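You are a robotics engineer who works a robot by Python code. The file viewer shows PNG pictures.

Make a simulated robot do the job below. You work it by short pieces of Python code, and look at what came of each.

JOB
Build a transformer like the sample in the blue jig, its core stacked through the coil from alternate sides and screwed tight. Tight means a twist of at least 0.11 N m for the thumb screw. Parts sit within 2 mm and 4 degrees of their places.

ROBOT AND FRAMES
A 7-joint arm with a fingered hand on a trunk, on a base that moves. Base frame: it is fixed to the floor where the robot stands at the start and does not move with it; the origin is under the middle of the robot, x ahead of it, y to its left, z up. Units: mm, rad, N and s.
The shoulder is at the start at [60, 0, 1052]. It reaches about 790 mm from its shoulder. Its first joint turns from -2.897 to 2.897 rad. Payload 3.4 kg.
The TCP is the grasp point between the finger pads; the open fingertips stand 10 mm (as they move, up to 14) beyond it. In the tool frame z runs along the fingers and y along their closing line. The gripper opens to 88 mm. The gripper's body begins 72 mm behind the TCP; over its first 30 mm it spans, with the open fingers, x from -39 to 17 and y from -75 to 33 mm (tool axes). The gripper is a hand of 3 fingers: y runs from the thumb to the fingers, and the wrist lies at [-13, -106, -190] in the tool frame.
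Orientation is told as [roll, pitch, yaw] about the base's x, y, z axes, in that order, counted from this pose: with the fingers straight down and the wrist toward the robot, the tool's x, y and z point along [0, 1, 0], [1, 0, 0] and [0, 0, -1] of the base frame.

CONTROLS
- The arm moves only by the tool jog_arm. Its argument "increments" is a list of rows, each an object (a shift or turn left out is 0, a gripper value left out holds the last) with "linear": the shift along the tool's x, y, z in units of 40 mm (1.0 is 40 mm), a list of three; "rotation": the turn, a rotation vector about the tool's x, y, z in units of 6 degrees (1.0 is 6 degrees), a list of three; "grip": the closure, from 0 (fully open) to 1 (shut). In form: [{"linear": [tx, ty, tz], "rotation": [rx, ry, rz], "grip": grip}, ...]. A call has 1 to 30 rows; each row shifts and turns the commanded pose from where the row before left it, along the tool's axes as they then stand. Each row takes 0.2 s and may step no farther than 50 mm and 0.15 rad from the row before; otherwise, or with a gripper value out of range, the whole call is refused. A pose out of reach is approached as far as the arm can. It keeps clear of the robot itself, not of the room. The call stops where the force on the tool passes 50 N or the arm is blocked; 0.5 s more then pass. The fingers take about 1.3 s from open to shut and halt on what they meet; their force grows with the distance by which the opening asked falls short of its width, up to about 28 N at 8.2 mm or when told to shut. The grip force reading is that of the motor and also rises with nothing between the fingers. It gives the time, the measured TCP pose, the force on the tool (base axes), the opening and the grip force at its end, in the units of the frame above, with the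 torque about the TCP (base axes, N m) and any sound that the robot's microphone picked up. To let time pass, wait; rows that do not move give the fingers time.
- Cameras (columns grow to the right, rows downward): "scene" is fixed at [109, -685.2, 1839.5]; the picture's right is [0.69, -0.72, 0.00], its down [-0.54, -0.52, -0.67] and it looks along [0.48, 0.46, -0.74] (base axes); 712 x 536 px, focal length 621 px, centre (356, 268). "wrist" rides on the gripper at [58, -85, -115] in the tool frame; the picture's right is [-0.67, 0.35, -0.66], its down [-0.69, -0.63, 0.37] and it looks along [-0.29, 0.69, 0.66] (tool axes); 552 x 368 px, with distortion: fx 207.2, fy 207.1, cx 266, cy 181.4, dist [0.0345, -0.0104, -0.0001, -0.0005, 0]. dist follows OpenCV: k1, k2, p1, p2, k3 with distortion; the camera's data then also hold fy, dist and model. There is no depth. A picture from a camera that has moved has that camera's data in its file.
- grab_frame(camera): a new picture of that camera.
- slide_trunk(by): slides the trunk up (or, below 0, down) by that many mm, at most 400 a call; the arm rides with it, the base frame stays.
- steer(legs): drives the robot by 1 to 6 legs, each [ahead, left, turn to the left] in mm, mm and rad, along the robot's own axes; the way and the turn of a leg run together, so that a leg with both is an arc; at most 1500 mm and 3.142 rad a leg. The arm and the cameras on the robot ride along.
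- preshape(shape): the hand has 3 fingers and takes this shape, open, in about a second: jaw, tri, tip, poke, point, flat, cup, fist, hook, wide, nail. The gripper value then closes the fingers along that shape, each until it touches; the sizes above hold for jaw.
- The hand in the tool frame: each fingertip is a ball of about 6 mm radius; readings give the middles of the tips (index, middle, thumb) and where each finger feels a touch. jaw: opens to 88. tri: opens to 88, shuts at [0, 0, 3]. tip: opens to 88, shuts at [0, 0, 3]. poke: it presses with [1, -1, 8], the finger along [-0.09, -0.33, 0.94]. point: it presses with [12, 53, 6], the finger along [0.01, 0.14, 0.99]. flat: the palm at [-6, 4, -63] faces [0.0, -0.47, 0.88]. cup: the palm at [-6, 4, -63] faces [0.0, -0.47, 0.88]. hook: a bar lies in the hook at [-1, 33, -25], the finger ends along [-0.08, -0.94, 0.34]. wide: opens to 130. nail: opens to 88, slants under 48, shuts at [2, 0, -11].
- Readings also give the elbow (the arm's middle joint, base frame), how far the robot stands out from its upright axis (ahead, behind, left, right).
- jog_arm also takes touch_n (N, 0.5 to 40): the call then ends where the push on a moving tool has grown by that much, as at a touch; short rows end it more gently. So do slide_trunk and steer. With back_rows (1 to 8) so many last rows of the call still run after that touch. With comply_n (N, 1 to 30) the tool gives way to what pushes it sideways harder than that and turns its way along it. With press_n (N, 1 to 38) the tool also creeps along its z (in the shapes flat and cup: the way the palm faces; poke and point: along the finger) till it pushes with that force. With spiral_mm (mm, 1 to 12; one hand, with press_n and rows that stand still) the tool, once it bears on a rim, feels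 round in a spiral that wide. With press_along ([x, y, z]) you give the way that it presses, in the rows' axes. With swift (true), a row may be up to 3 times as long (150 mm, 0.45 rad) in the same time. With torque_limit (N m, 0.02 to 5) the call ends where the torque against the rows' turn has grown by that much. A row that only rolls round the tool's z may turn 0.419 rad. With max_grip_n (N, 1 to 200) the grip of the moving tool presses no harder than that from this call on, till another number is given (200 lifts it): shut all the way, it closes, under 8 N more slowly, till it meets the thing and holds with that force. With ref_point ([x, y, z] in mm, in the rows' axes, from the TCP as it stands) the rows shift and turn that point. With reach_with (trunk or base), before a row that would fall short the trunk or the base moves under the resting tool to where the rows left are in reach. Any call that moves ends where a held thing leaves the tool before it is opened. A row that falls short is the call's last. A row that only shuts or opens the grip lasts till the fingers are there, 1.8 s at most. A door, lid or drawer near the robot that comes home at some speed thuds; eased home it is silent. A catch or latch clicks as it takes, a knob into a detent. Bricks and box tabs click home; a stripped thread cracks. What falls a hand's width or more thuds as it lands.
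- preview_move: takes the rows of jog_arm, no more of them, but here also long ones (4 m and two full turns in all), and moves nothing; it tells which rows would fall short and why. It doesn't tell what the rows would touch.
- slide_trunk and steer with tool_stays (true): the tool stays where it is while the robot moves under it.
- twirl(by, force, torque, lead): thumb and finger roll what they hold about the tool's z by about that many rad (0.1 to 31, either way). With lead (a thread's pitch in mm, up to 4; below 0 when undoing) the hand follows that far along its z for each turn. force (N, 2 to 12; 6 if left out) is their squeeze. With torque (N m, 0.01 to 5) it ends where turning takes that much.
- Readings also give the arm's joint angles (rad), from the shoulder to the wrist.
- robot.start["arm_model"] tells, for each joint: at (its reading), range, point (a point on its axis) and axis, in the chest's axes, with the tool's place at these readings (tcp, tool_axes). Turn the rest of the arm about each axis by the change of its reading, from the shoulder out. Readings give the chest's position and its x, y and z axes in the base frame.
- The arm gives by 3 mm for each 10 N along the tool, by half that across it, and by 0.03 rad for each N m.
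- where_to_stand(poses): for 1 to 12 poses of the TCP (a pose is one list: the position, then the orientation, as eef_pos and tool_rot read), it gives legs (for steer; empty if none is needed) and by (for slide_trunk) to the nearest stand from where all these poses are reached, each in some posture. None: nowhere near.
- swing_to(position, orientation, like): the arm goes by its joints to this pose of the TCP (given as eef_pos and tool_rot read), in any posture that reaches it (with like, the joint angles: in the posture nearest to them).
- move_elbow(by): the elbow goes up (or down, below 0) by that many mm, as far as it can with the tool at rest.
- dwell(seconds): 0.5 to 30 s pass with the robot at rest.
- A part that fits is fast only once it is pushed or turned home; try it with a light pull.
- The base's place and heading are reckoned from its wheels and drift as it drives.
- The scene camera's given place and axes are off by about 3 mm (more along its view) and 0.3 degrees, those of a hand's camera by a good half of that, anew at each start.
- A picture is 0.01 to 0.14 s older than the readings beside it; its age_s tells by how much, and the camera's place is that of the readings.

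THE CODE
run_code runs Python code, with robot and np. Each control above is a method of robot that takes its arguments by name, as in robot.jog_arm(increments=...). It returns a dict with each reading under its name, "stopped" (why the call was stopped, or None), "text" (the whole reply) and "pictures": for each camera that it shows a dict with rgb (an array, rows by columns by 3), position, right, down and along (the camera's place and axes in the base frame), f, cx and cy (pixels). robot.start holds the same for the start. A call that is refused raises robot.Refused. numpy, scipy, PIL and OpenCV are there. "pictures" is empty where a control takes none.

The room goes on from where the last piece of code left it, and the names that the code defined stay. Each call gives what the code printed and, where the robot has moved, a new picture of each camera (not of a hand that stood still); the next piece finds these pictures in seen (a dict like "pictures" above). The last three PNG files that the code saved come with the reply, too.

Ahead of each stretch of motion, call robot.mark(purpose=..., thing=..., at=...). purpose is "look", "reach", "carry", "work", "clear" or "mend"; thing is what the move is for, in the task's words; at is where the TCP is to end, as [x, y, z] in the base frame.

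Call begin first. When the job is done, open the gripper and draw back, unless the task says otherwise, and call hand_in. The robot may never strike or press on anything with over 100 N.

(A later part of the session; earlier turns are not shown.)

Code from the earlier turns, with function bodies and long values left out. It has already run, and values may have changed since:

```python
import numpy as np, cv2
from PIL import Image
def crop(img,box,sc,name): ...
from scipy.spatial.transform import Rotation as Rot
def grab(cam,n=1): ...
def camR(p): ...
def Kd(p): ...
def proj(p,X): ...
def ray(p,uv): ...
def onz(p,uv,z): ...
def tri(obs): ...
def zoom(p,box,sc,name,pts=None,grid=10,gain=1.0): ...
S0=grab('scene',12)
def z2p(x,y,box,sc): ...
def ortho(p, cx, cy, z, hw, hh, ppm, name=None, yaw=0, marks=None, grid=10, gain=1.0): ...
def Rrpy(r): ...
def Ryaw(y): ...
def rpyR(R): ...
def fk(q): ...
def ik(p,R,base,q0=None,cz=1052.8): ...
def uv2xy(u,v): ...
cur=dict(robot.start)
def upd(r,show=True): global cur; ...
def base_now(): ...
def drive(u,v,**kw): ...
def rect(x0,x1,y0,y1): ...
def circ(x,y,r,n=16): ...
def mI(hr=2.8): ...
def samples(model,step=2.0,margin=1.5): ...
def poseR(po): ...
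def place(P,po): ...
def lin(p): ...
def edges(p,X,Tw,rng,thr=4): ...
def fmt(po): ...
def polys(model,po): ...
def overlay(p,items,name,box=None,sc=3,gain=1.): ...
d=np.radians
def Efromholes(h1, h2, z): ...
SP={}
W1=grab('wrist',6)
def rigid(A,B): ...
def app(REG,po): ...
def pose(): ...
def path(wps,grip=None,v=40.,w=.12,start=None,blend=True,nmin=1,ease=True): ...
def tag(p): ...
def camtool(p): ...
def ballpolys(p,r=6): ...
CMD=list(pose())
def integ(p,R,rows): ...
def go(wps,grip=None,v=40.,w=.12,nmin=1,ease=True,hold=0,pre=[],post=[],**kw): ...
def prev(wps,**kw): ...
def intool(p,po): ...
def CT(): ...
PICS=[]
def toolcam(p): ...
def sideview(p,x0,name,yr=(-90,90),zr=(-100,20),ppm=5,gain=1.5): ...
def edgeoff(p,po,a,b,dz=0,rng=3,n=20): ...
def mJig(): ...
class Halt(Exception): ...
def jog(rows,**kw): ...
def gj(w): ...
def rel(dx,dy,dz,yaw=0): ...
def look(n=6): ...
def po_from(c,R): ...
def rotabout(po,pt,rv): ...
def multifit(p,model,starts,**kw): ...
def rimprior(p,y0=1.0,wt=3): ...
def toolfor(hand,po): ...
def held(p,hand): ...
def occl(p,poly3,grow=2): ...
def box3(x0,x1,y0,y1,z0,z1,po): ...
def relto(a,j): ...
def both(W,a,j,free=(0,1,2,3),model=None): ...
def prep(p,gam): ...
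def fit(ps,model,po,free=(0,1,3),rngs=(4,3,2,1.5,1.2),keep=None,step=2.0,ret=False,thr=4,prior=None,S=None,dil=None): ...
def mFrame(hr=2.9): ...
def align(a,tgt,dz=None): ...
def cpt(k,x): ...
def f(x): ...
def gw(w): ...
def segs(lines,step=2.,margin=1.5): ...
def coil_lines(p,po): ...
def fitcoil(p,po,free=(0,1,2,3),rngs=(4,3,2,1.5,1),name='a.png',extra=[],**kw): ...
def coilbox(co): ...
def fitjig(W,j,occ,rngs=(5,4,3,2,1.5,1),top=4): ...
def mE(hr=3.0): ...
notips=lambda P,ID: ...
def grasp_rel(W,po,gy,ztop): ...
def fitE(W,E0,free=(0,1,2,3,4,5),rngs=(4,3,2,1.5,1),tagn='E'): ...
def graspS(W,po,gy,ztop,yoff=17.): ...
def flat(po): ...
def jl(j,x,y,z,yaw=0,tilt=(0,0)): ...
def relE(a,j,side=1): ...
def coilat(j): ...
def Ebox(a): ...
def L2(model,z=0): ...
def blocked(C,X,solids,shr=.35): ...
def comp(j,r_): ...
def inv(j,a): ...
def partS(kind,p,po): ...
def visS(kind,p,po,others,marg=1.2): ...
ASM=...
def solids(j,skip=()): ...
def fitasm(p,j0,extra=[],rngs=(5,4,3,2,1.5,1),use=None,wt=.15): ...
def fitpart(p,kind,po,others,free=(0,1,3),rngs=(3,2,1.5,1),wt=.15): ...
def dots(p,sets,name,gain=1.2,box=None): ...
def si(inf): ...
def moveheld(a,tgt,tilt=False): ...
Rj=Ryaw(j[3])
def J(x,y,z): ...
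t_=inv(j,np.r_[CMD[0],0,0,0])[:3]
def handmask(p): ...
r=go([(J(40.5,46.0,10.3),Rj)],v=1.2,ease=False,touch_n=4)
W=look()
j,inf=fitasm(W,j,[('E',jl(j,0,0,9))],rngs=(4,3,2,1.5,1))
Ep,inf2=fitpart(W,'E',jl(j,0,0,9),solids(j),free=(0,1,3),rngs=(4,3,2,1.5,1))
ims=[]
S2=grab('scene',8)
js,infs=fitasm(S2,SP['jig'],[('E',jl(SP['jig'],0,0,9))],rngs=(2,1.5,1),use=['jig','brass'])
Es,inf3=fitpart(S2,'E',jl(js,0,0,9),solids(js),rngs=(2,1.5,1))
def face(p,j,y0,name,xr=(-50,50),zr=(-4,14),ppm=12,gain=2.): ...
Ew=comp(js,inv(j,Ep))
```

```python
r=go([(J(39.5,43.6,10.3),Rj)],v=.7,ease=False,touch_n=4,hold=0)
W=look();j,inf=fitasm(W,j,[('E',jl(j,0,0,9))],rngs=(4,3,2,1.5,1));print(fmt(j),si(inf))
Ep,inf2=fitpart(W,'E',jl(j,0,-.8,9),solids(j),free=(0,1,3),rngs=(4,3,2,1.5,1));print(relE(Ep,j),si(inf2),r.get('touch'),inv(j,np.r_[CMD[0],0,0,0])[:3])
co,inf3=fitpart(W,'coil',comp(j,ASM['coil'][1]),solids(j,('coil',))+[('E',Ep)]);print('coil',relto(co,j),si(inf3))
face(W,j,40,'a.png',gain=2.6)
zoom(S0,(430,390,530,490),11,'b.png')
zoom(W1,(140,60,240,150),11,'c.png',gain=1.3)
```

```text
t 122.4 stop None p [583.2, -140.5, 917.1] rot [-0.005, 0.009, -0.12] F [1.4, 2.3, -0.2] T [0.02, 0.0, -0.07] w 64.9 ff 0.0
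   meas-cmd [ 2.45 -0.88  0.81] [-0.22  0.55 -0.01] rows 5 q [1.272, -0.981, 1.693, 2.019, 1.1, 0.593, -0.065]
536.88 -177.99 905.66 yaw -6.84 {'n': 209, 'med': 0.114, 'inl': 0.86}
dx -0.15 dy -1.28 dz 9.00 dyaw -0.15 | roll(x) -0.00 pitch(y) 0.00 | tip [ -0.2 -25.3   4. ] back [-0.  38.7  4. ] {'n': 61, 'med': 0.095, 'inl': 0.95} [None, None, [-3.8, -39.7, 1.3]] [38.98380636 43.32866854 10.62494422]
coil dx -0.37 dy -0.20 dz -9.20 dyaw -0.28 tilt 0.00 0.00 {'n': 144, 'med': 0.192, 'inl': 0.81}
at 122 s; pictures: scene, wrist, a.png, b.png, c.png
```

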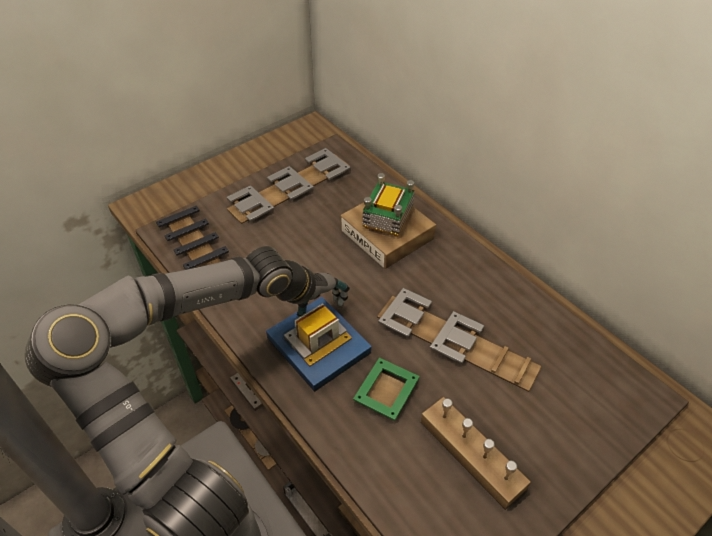

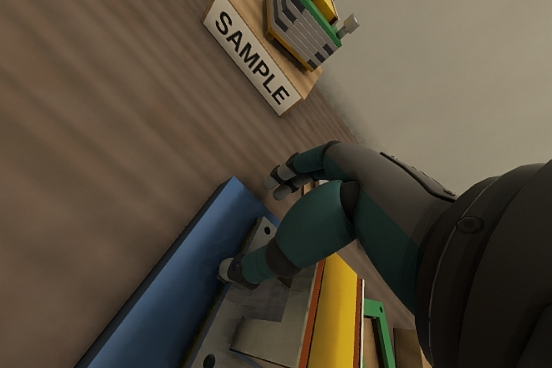

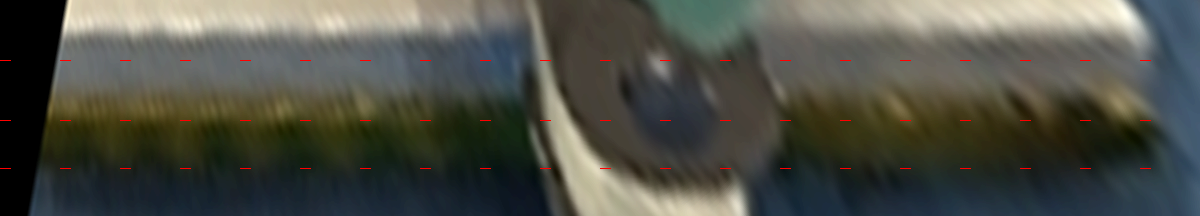

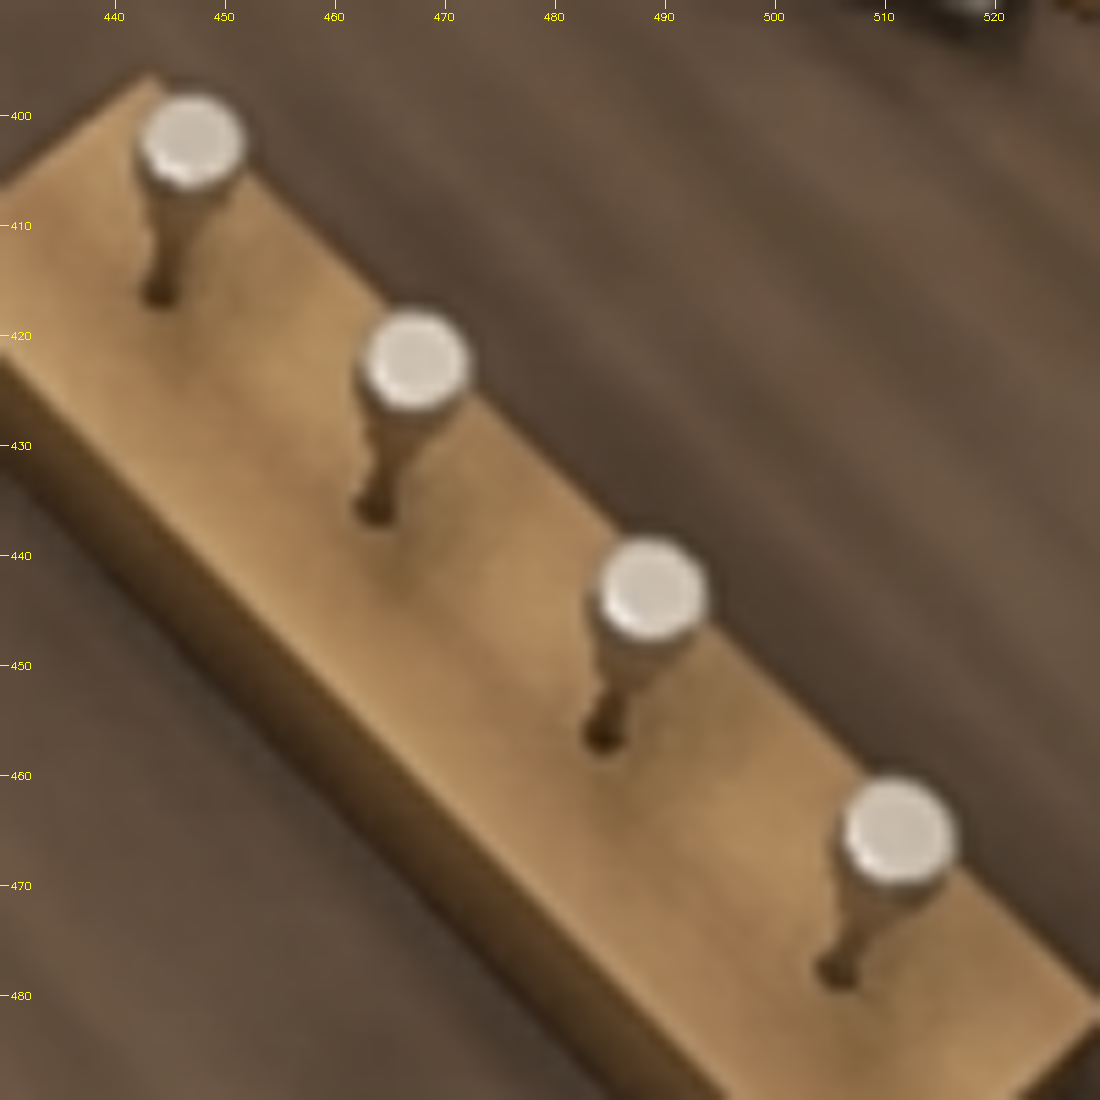

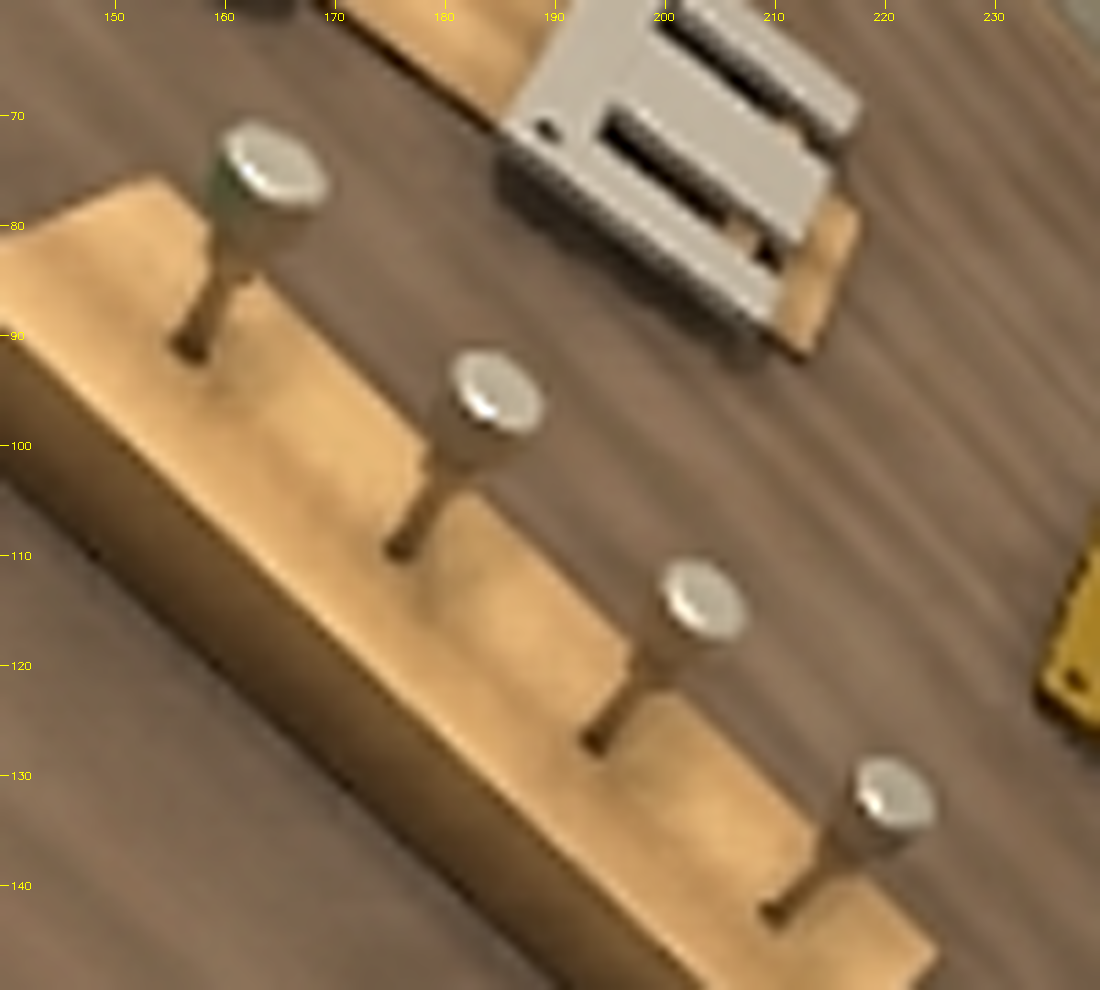

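```python
ASM['E1']=('E',inv(j,Ep));JL=j.copy()
P48=PICS[10];handmask(P48);IP={}
for k in('I1','I2','I3'):
    q,inf=fit(P48,mI(3),SP[k]+[-1,-5,1,0,0,0],free=(0,1,2,3),rngs=(5,4,3,2,1.5,1));IP[k]=q;print(k,fmt(q),inf)
robot.mark(purpose='reach',thing='I lamination',at=[498,43,894])
I=IP['I1'];Ri=Ryaw(I[3]);g=place([[0,1.5]],I)[0]
wps=[(J(38,56,20),Rj,8),(g+[10,-40,40],Ri,25),(g+[0,0,16],Ri)]
prev(wps)
r=go(wps,grip=(gw(107),1),hold=1);print(r['fingertips'])
W=look()
def fitI(W,I0,free=(0,1,2,3),rngs=(4,3,2,1.5,1),prior=None):
    I_,inf=fit(W,mI(3),I0,free=free,rngs=rngs,prior=prior,thr=3,step=1.5)
    print('I',fmt(I_),si(inf),'centre in tool',intool(W,I_)[0].round(2));return I_
I=fitI(W,flat(I),rngs=(6,4,3,2,1.5,1))
overlay(W,[polys(mI(3),I),ballpolys(W)],'a.png',gain=1.4)
```

```text
I1 497.36 40.39 901.46 yaw -13.17 {'n': 144, 'med': 0.247, 'inl': 0.67, 'dil': 0.0}
I2 508.52 89.34 901.53 yaw -12.81 {'n': 144, 'med': 0.102, 'inl': 0.94, 'dil': 0.0}
I3 520.73 138.86 900.17 yaw -12.85 {'n': 95, 'med': 0.091, 'inl': 0.97, 'dil': 0.0}
every row is in reach
fingertips at the last pose, as now bent (base frame): [[539.0, 37.0, 915.0], [535.0, 24.0, 915.0], [461.0, 52.0, 917.0]]
t 125.2 stop None p [498.2, 41.0, 917.6] rot [-0.005, 0.008, -0.231] F [-0.4, -0.3, 0.2] T [0.0, -0.01, 0.01] w 108.2 ff 0.0
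   meas-cmd [ 0.5  -0.85  0.14] [-0.17  0.51 -0.06] rows 8 q [1.278, -0.798, 2.224, 1.571, -0.005, 0.81, 1.285]
[[5.4, 58.6, -2.7], [-9.3, 60.0, -3.0], [-0.5, -59.5, -4.3]]
I 498.41 40.75 898.66 yaw -12.72 {'n': 171, 'med': 0.143, 'inl': 0.97} centre in tool [-0.82  1.08 18.8 ]
at 125 s; pictures: scene, wrist, a.png
```

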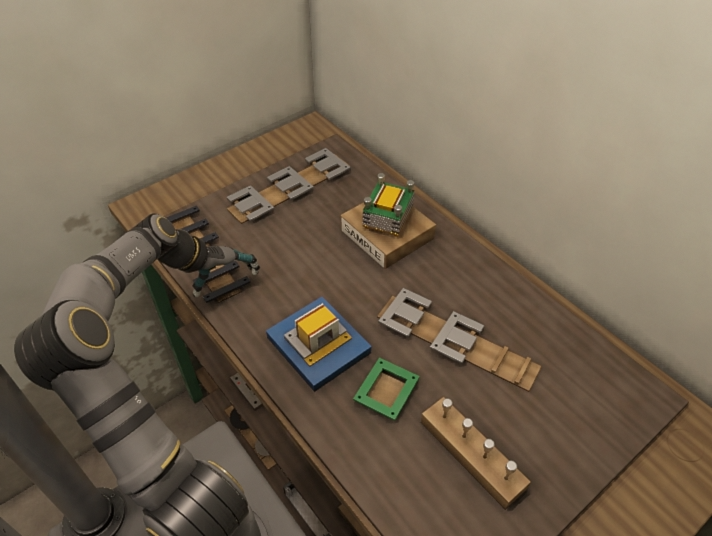

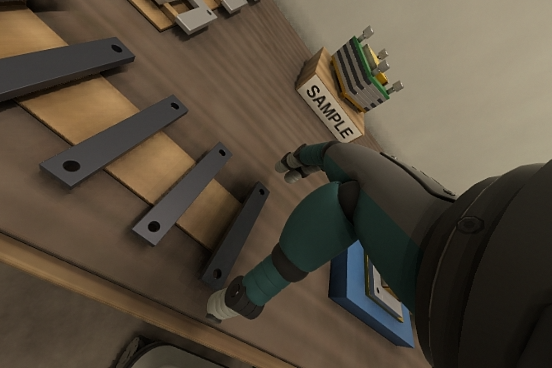

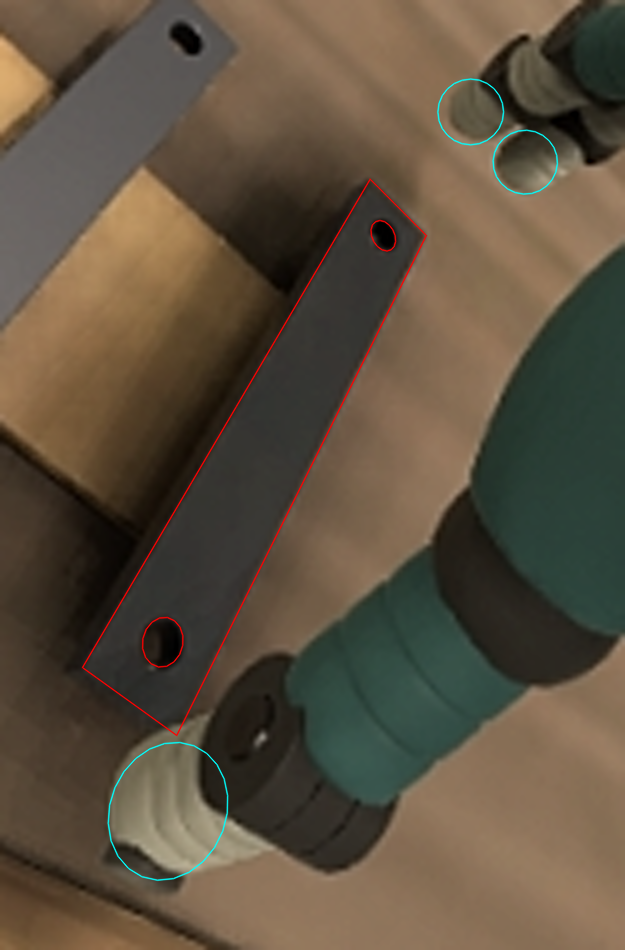

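```python
for k in('I2','I3'):
    q,inf=fit(W,mI(3),IP[k],free=(0,1,2,3),rngs=(4,3,2,1.5,1));print(k,fmt(q),si(inf))
r=go([grasp_rel(W,I,2.0,-6.0)],v=10)
W=look();I=fitI(W,I)
r=jog([{'grip':gw(94)},{},{}]);print(r['fingertips'],r.get('touch'),r.get('mean force'))
W=look();I1=fitI(W,I)
overlay(W,[polys(mI(3),I1),ballpolys(W)],'a.png',gain=1.6)
```

```text
I2 509.36 89.80 899.05 yaw -12.63 {'n': 144, 'med': 0.172, 'inl': 0.79}
I3 520.67 138.95 898.93 yaw -12.85 {'n': 144, 'med': 0.163, 'inl': 0.9}
t 126.5 stop None p [500.4, 41.5, 893.5] rot [-0.004, 0.009, -0.223] F [0.5, 0.9, 1.1] T [0.01, 0.01, 0.02] w 108.2 ff 0.1
   meas-cmd [ 1.39 -1.25  0.83] [-0.11  0.55 -0.09] rows 4 q [1.295, -0.846, 2.244, 1.581, 0.021, 0.754, 1.288]
I 500.63 38.68 895.25 yaw -12.93 {'n': 118, 'med': 0.084, 'inl': 0.98} centre in tool [-3.62  2.46 -2.59]
t 127.9 stop None p [499.5, 41.5, 894.8] rot [-0.004, 0.009, -0.223] F [-1.5, 0.6, 2.2] T [0.02, 0.03, -0.01] w 94.4 ff 3.7
   meas-cmd [ 0.49 -1.25  2.13] [-0.11  0.55 -0.09] rows 3 q [1.293, -0.846, 2.244, 1.581, 0.021, 0.756, 1.288]
[[5.7, 53.9, 0.3], [-9.1, 50.3, 2.3], [-0.1, -51.7, -0.2]] [[6.3, 48.9, -6.2], [-7.9, 47.2, -3.0], [-0.3, -47.2, -6.0]] [-1.0, 0.08, 0.78]
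I 453.23 49.61 895.13 yaw -12.27 {'n': 37, 'med': 0.1, 'inl': 0.97} centre in tool [ -3.4  -46.19  -2.01]
at 128 s; pictures: scene, wrist, a.png
```

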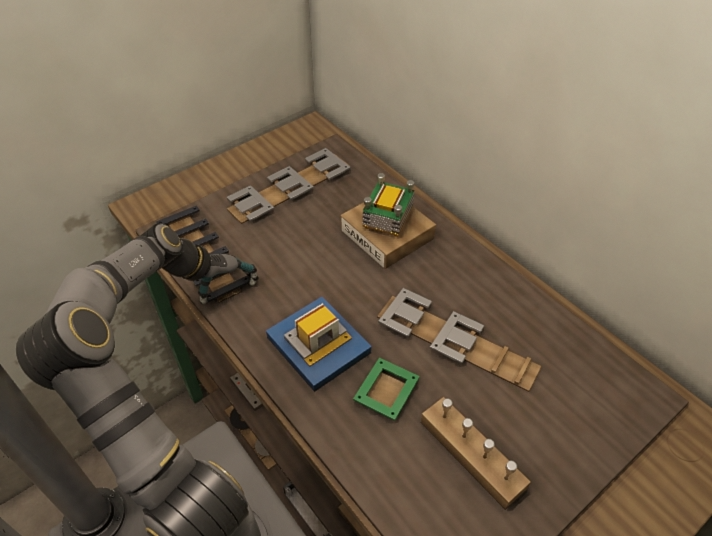

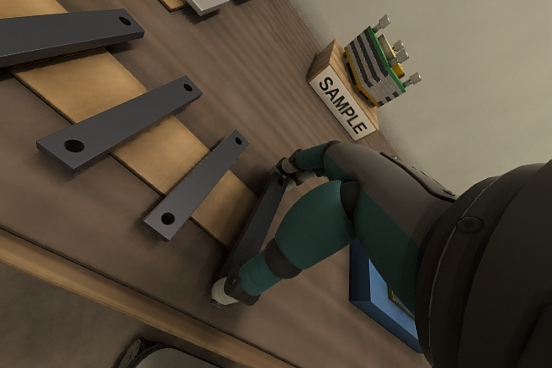

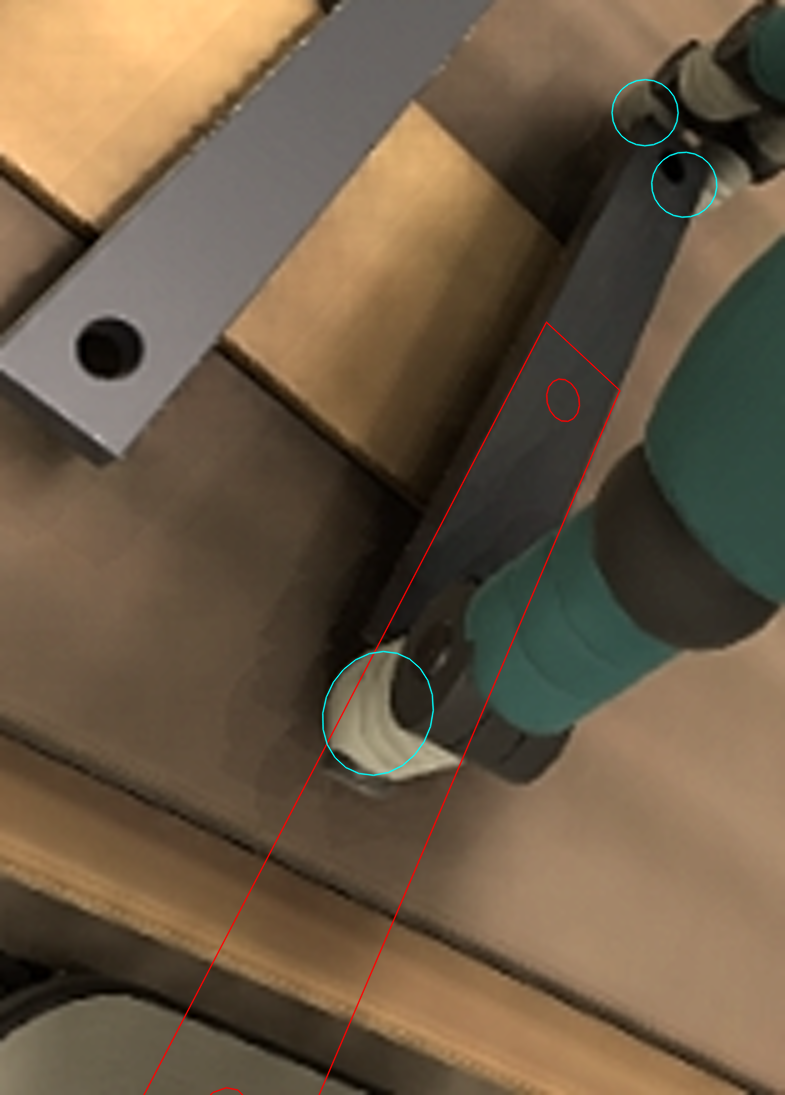

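```python
def touchprior(W,tc,wy=1.5,wz=.6):
    ys=[t[1] for t in tc[:2] if t is not None];y0=(np.mean(ys)+tc[2][1])/2;z0=tc[2][2]
    return lambda q:np.r_[wy*(intool(W,q)[0][1]-y0),wz*((W['tR'].T@(place([[-48,0]],q)[0]-W['tp']))[2]-z0)]
def inhand(W,c,yaw=0):
    return po_from(W['tp']+W['tR']@np.array(c,float),W['tR']@np.array([[0,1,0],[1,0,0],[0,0,-1.]])@Rot.from_euler('z',yaw).as_matrix())
I1=fitI(W,inhand(W,[-2,.4,-5.5]),rngs=(3,2,1.5,1),prior=touchprior(W,r['touch']))
robot.mark(purpose='carry',thing='I lamination',at=[534,-211,913])
r=go([rel(0,0,-9)],v=5,hold=4);print(r['fingertips'],r.get('touch'),r.get('mean force'))
W=look();I2_=fitI(W,held(W,intool(PICS[-2],I1)),rngs=(3,2,1.5,1),prior=touchprior(W,r['touch']))
overlay(W,[polys(mI(3),I2_)],'a.png',gain=1.8)
zoom(PICS[-2],(205,150,305,310),6,'b.png',gain=2.2)
```

```text
I 499.11 41.05 897.63 yaw -12.03 tilt -0.09 0.58 {'n': 76, 'med': 0.207, 'inl': 0.97} centre in tool [-1.66  0.43 -4.96]
t 130.2 stop None p [500.2, 42.1, 903.9] rot [-0.004, 0.009, -0.223] F [-0.5, -0.4, 0.7] T [-0.02, 0.0, 0.01] w 91.6 ff 0.7
   meas-cmd [ 1.19 -0.65  2.23] [-0.11  0.55 -0.09] rows 8 q [1.29, -0.833, 2.234, 1.573, 0.019, 0.775, 1.278]
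[[5.2, 51.6, 1.1], [-9.1, 53.2, 1.7], [0.4, -52.8, 0.6]] [[4.7, 47.5, 2.5], None, [-0.4, -49.3, 3.4]] [-0.33, 0.18, -0.29]
I 496.75 36.93 898.23 yaw -12.39 tilt -0.13 0.55 {'n': 28, 'med': 0.315, 'inl': 0.68} centre in tool [-6.17 -0.89  3.47]
at 130 s; pictures: scene, wrist, a.png, b.png
```

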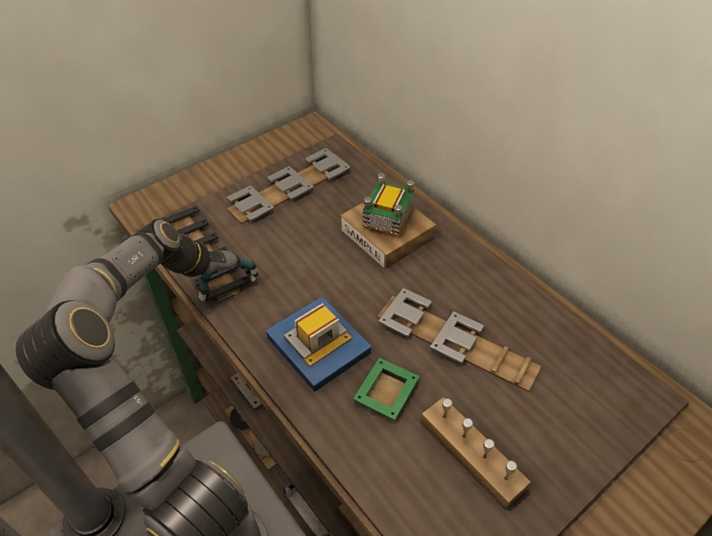

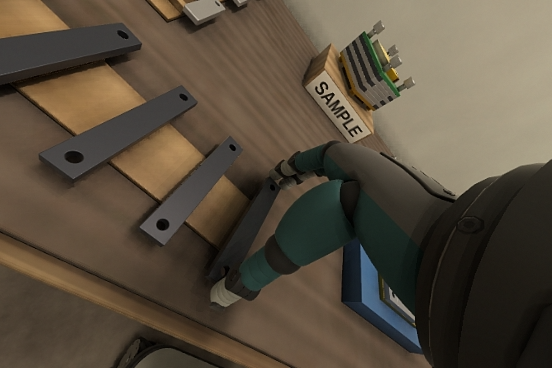

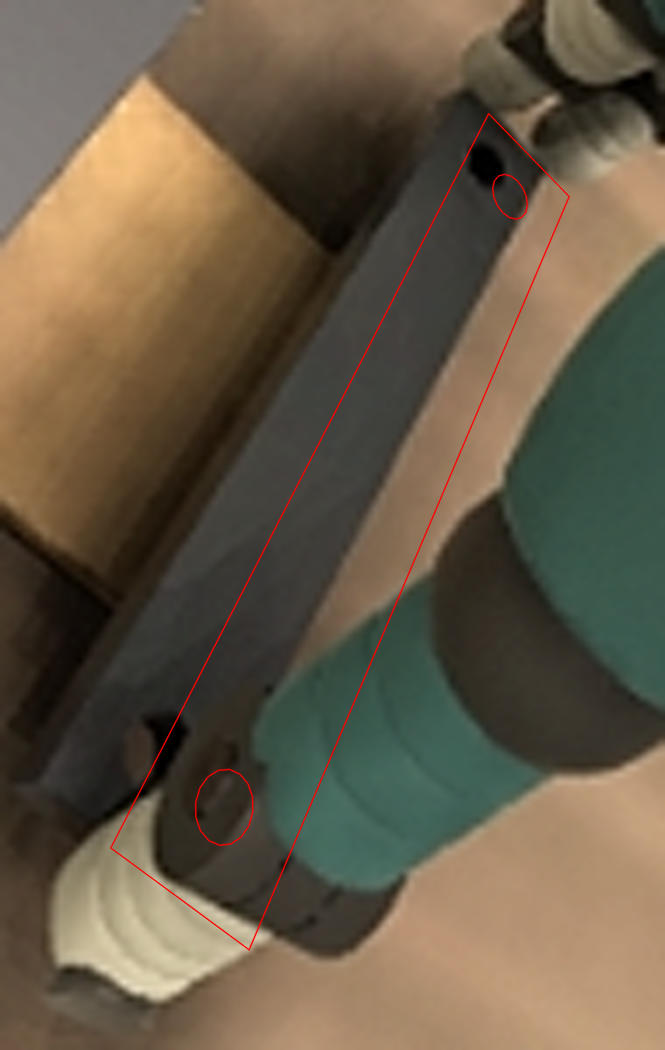

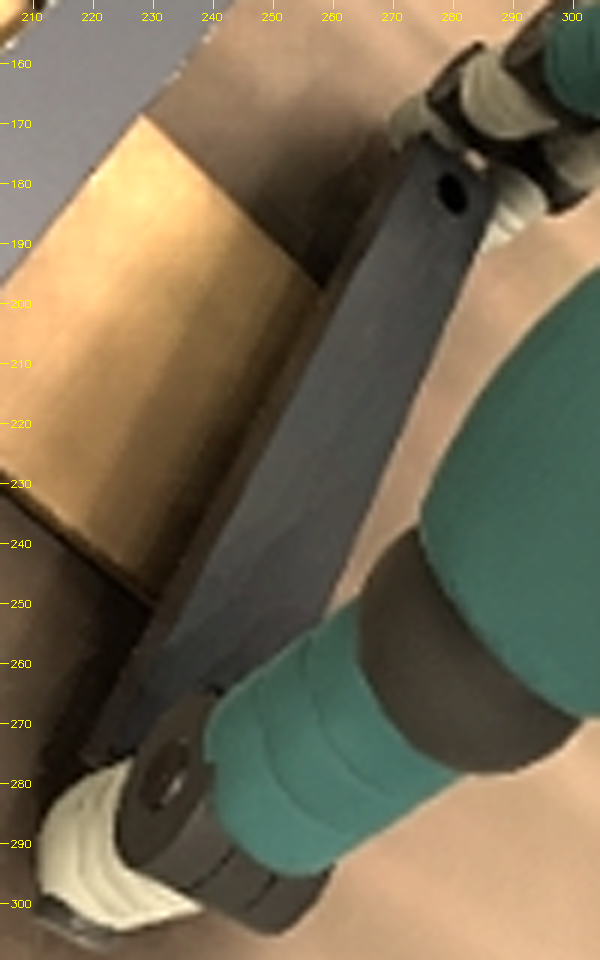

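```python
robot.mark(purpose='mend',thing='I lamination',at=[499,42,893])
r=go([rel(0,0,-4)],pre=[{'grip':gw(107)}],v=5);print(r['fingertips'])
W=look(10);prep(W,.6)
q2,inf=fit(W,mI(3),IP['I2'],free=(0,1,2,3),rngs=(4,3,2,1.5,1));print('I2',fmt(q2),si(inf))
I,inf=multifit(W,mI(3),[np.r_[498.4+dx,40.7+dy,q2[2],d(-12.7+y),0,0] for dx in(-2,0,2) for dy in(-2,0,2) for y in(-1,1)],free=(0,1,3),rngs=(3,2,1.5,1),thr=3,step=1.5);print(fmt(I),si(inf),intool(W,I)[0])
overlay(W,[polys(mI(3),I)],'a.png',gain=1.8)
def toolI(I,roll=3.,xo=-2.,zt=-7.,yo=0.):
    """tool pose with the bar's top centre at (xo,yo,zt) in the tool, thumb deeper by roll degrees"""
    R=Ryaw(I[3]);R=R@Rot.from_rotvec([-d(roll),0,0]).as_matrix()
    return I[:3]-R@np.array([xo,yo,zt]),R
p1,R1=toolI(I);print([ (R1.T@(place([[s_,0]],I)[0]-p1)).round(1) for s_ in(-48,48)])
```

```text
t 131.9 stop None p [501.3, 42.1, 907.0] rot [-0.004, 0.009, -0.223] F [0.9, 0.5, 0.3] T [-0.02, -0.02, 0.01] w 108.7 ff 0.0
   meas-cmd [ 2.29 -0.65  1.33] [-0.11  0.55 -0.09] rows 2 q [1.286, -0.826, 2.229, 1.573, 0.017, 0.78, 1.274]
[[5.4, 58.4, -3.8], [-8.2, 59.9, -2.1], [0.8, -59.4, -3.7]]
I2 508.55 89.65 898.19 yaw -12.60 {'n': 144, 'med': 0.208, 'inl': 0.74}
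499.03 43.33 898.19 yaw -14.53 {'n': 168, 'med': 0.185, 'inl': 0.93} [ 0.59398666 -0.04236059  7.4823057 ]
[array([ -2. , -47.9,  -9.5]), array([-2. , 47.9, -4.5])]
at 132 s; pictures: scene, wrist, a.png
```

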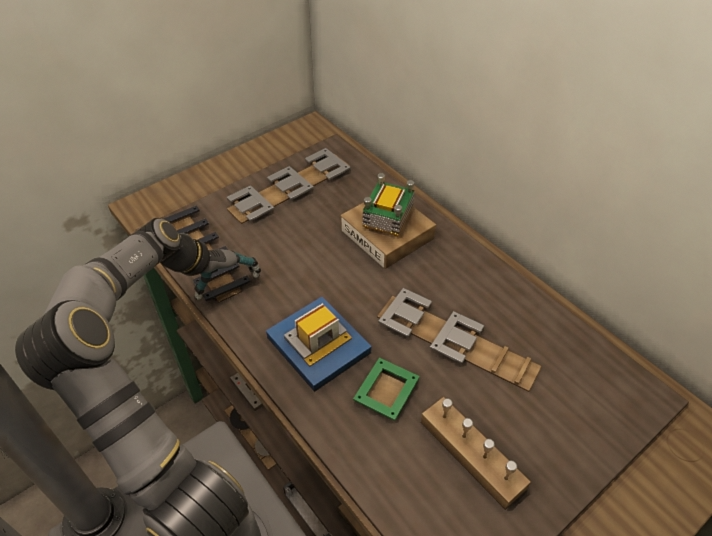

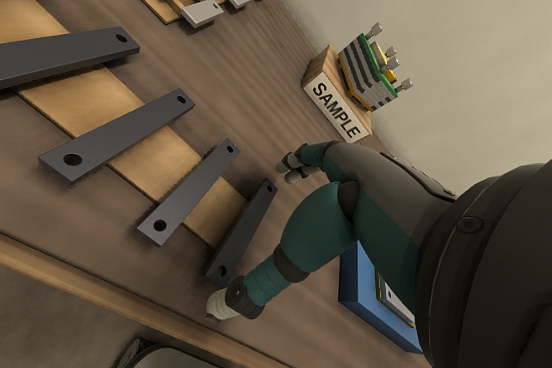

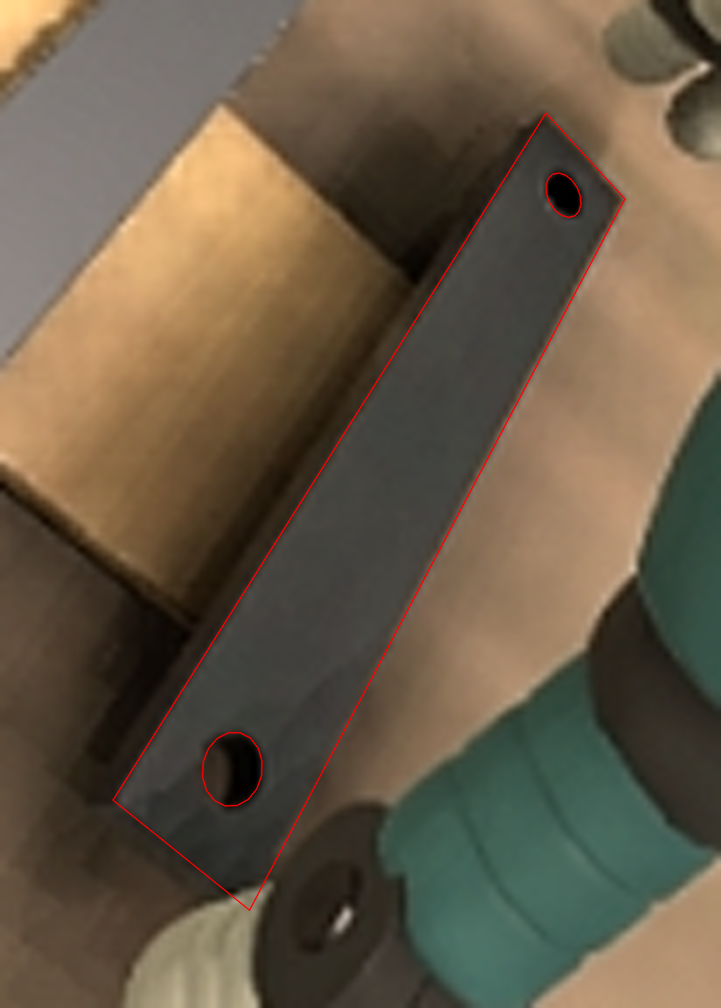

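```python
def cmdfor(W,p,R): return np.array(p),R@W['tR'].T@W['cR']
r=go([cmdfor(W,*toolI(I,zt=-6.8))],v=7,post=[{'grip':gw(91.5)},{},{}]);print(r['fingertips'],r.get('touch'),r.get('mean force'))
W=look(10);prep(W,.6);zoom(W,(205,150,305,310),6,'a.png',gain=2.0)
q2,inf=fit(W,mI(3),q2,free=(0,1,2,3),rngs=(4,3,2,1.5,1));print('I2',fmt(q2),si(inf))
robot.mark(purpose='carry',thing='I lamination',at=[534,-211,913])
r=go([rel(0,0,-9)],v=4,hold=4);print(r['fingertips'],r.get('touch'),r.get('mean force'))
W=look(10);prep(W,.6);zoom(W,(205,150,305,310),6,'b.png',gain=2.0)
```

```text
t 134.9 stop stopped in row 7: the held thing left the tool; the commanded pose is now the measured one p [503.1, 45.0, 894.1] rot [0.002, -0.059, -0.249] F [-0.4, 0.2, -0.6] T [0.02, 0.01, 0.01] w 91.5 ff 0.0
   meas-cmd [0. 0. 0.] [0. 0. 0.] rows 7 q [1.246, -0.906, 2.197, 1.566, 0.01, 0.763, 1.36]
Traceback (most recent call last):
  File "code66", line 3, in <module>
    r=go([cmdfor(W,*toolI(I,zt=-6.8))],v=7,post=[{'grip':gw(91.5)},{},{}]);print(r['fingertips'],r.get('touch'),r.get('mean force'))
  File "code14", line 24, in go
    return jog(pre+path(wps,grip,v,w,start=st,nmin=nmin,ease=ease)+post+[{}]*hold,**kw)
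  File "code19", line 8, in jog
    if r['stopped'] and not(('touch_n' in kw or 'torque_limit' in kw) and 'left the tool' not in r['stopped']): raise Halt(r['stopped'])
                                                                                                                ^^^^^^^^^^^^^^^^^^^^^^^^
Halt: stopped in row 7: the held thing left the tool; the commanded pose is now the measured one
at 135 s; pictures: scene, wrist
```

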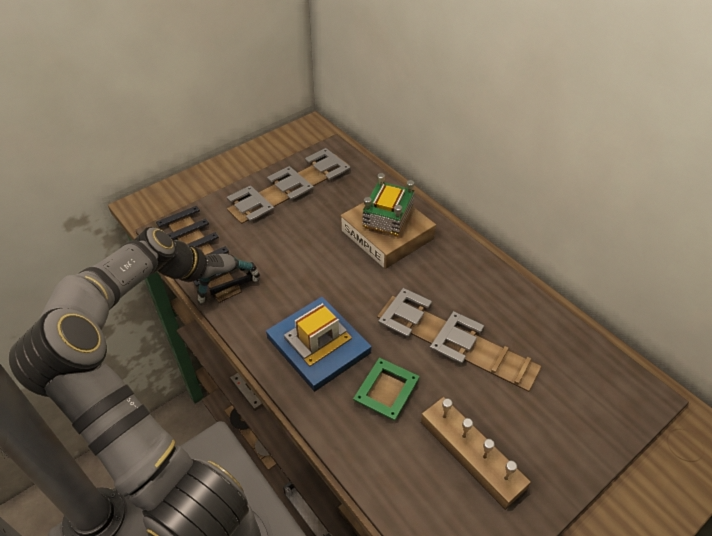

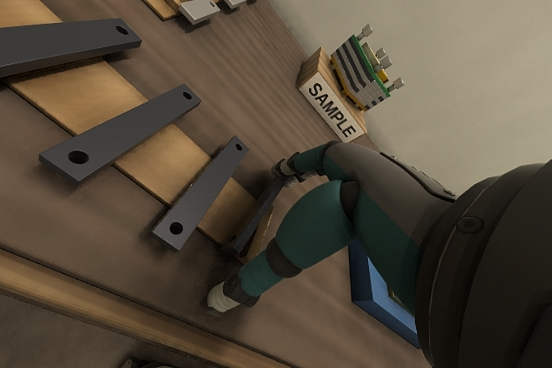

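```python
print(cur['text'])
W=look(10);zoom(W,(190,140,320,325),6,'a.png',gain=2.0)
S2=grab('scene',8);zoom(S2,(180,240,275,320),11,'b.png',gain=1.7)
```

```text
time_s: 134.9
eef_pos: [503.1, 45.0, 894.1]
tool_rot: [0.002, -0.059, -0.249]
ft_force: [-0.4, 0.2, -0.6]
mean force: [0.78, 1.78, 2.02]
wrist_torque: [0.02, 0.01, 0.01]
gripper_width: 91.5
finger_force: 0.0
shape: wide
fingertips: [[4.8, 56.4, -0.7], [-10.0, 56.8, 1.4], [0.2, -55.8, -0.7]]
touch: [[0.9, 53.5, -4.4], [-6.0, 59.4, -4.9], -]
joint angles: [1.246, -0.906, 2.197, 1.566, 0.01, 0.763, 1.36]
elbow: [167.9, -124.9, 1194.6]
joints allow a turn about the tool's z of: [1.222, -0.698]
trunk travel left (down, up): [-526.0, 64.0]
robot x, y, heading: [121.3, -335.0, -0.141]
stands out: [394.0, 261.0, 518.0, 269.0]
chest position: [120.3, -335.0, 1053.8]
chest axes: [[0.9908, -0.1351, 0.0004], [0.1351, 0.9908, -0.0007], [-0.0003, 0.0008, 1.0]]
stopped in row 7: the held thing left the tool; the commanded pose is now the measured one
at 135 s; pictures: a.png, b.png
```

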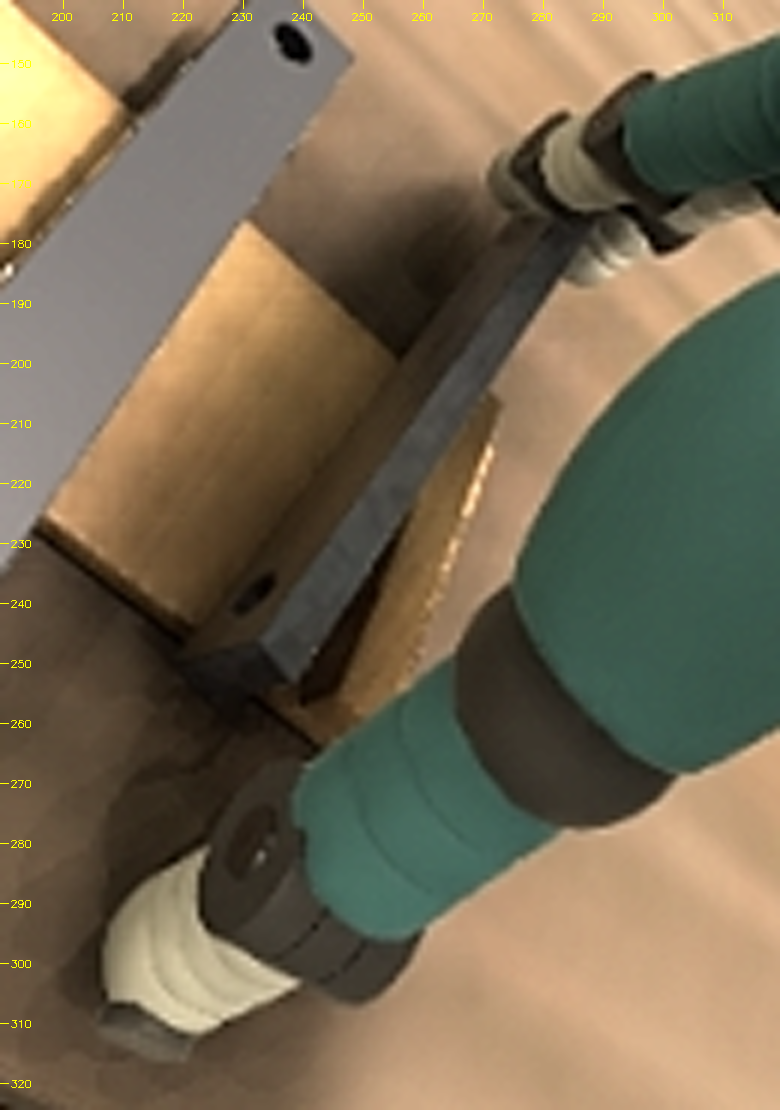

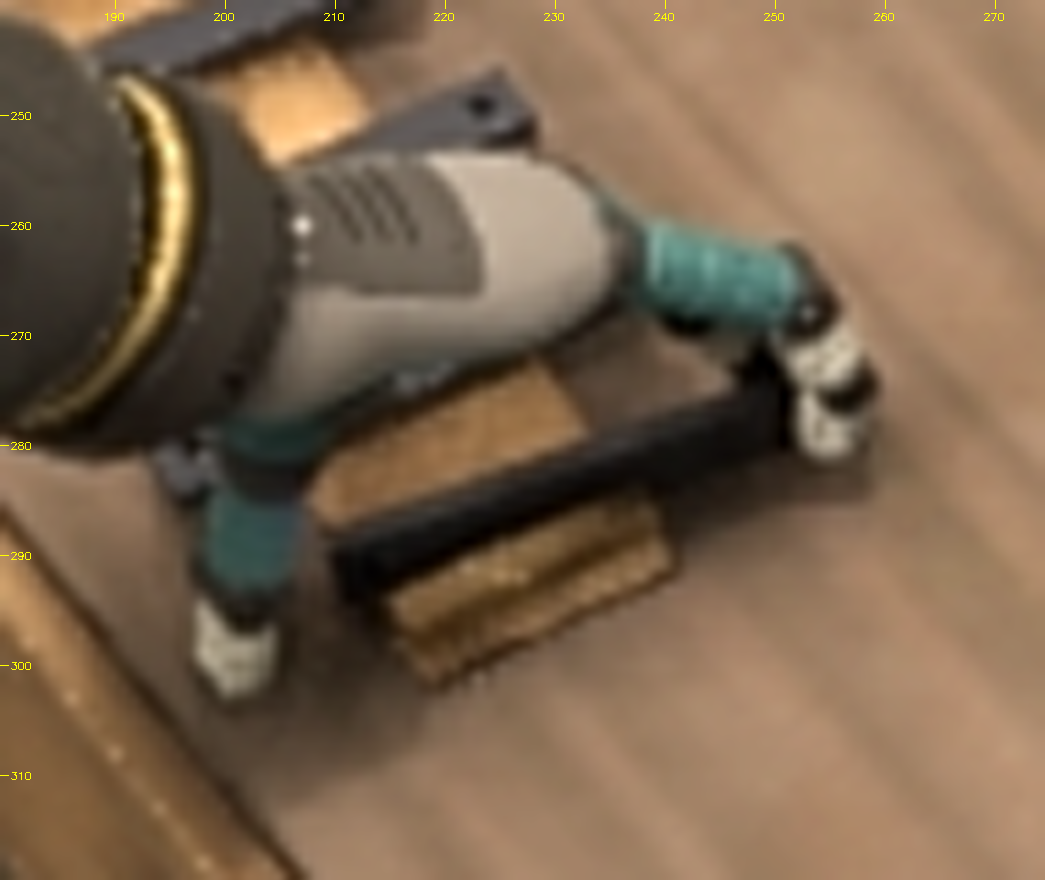

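```python
robot.mark(purpose='mend',thing='I lamination',at=[517,46,901])
r=upd(robot.preshape(shape='wide'));print(r['fingertips'])
R77=Ryaw(d(77))
wps=[(CMD[0]+[0,0,32],CMD[1],8),([517,45,930],R77)]
prev(wps)
r=go(wps,grip=(gw(24),4),w=.13);print(r['fingertips'])
W=look(10);zoom(W,(130,90,380,340),4,'a.png',gain=1.5)
S2=grab('scene',8);zoom(S2,(180,240,275,320),11,'b.png',gain=1.7)
```

```text
t 135.8 stop None p [503.2, 45.1, 894.3] rot [0.002, -0.059, -0.249] F [0.1, 0.7, -1.0] T [0.01, 0.05, -0.01] w 130.1 ff 0.1
[[5.1, 75.0, -21.4], [-9.6, 76.0, -17.5], [0.4, -70.6, -13.0]]
every row is in reach
fingertips at the last pose, as now bent (base frame): [[528.0, 120.0, 951.0], [543.0, 117.0, 948.0], [500.0, -24.0, 943.0]]
t 139.8 stop None p [516.3, 46.1, 931.0] rot [-0.002, -0.001, 1.344] F [-0.4, -0.6, 0.5] T [0.02, 0.02, 0.0] w 22.7 ff 0.1
   meas-cmd [-0.7  1.1  1. ] [ 0.03 -0.12  0.01] rows 15 q [1.777, -0.586, 2.485, 1.67, 1.175, 0.747, -1.412]
[[4.8, 23.2, 4.7], [-9.8, 24.1, 5.3], [0.6, -20.3, 2.5]]
at 140 s; pictures: scene, wrist, a.png, b.png
```

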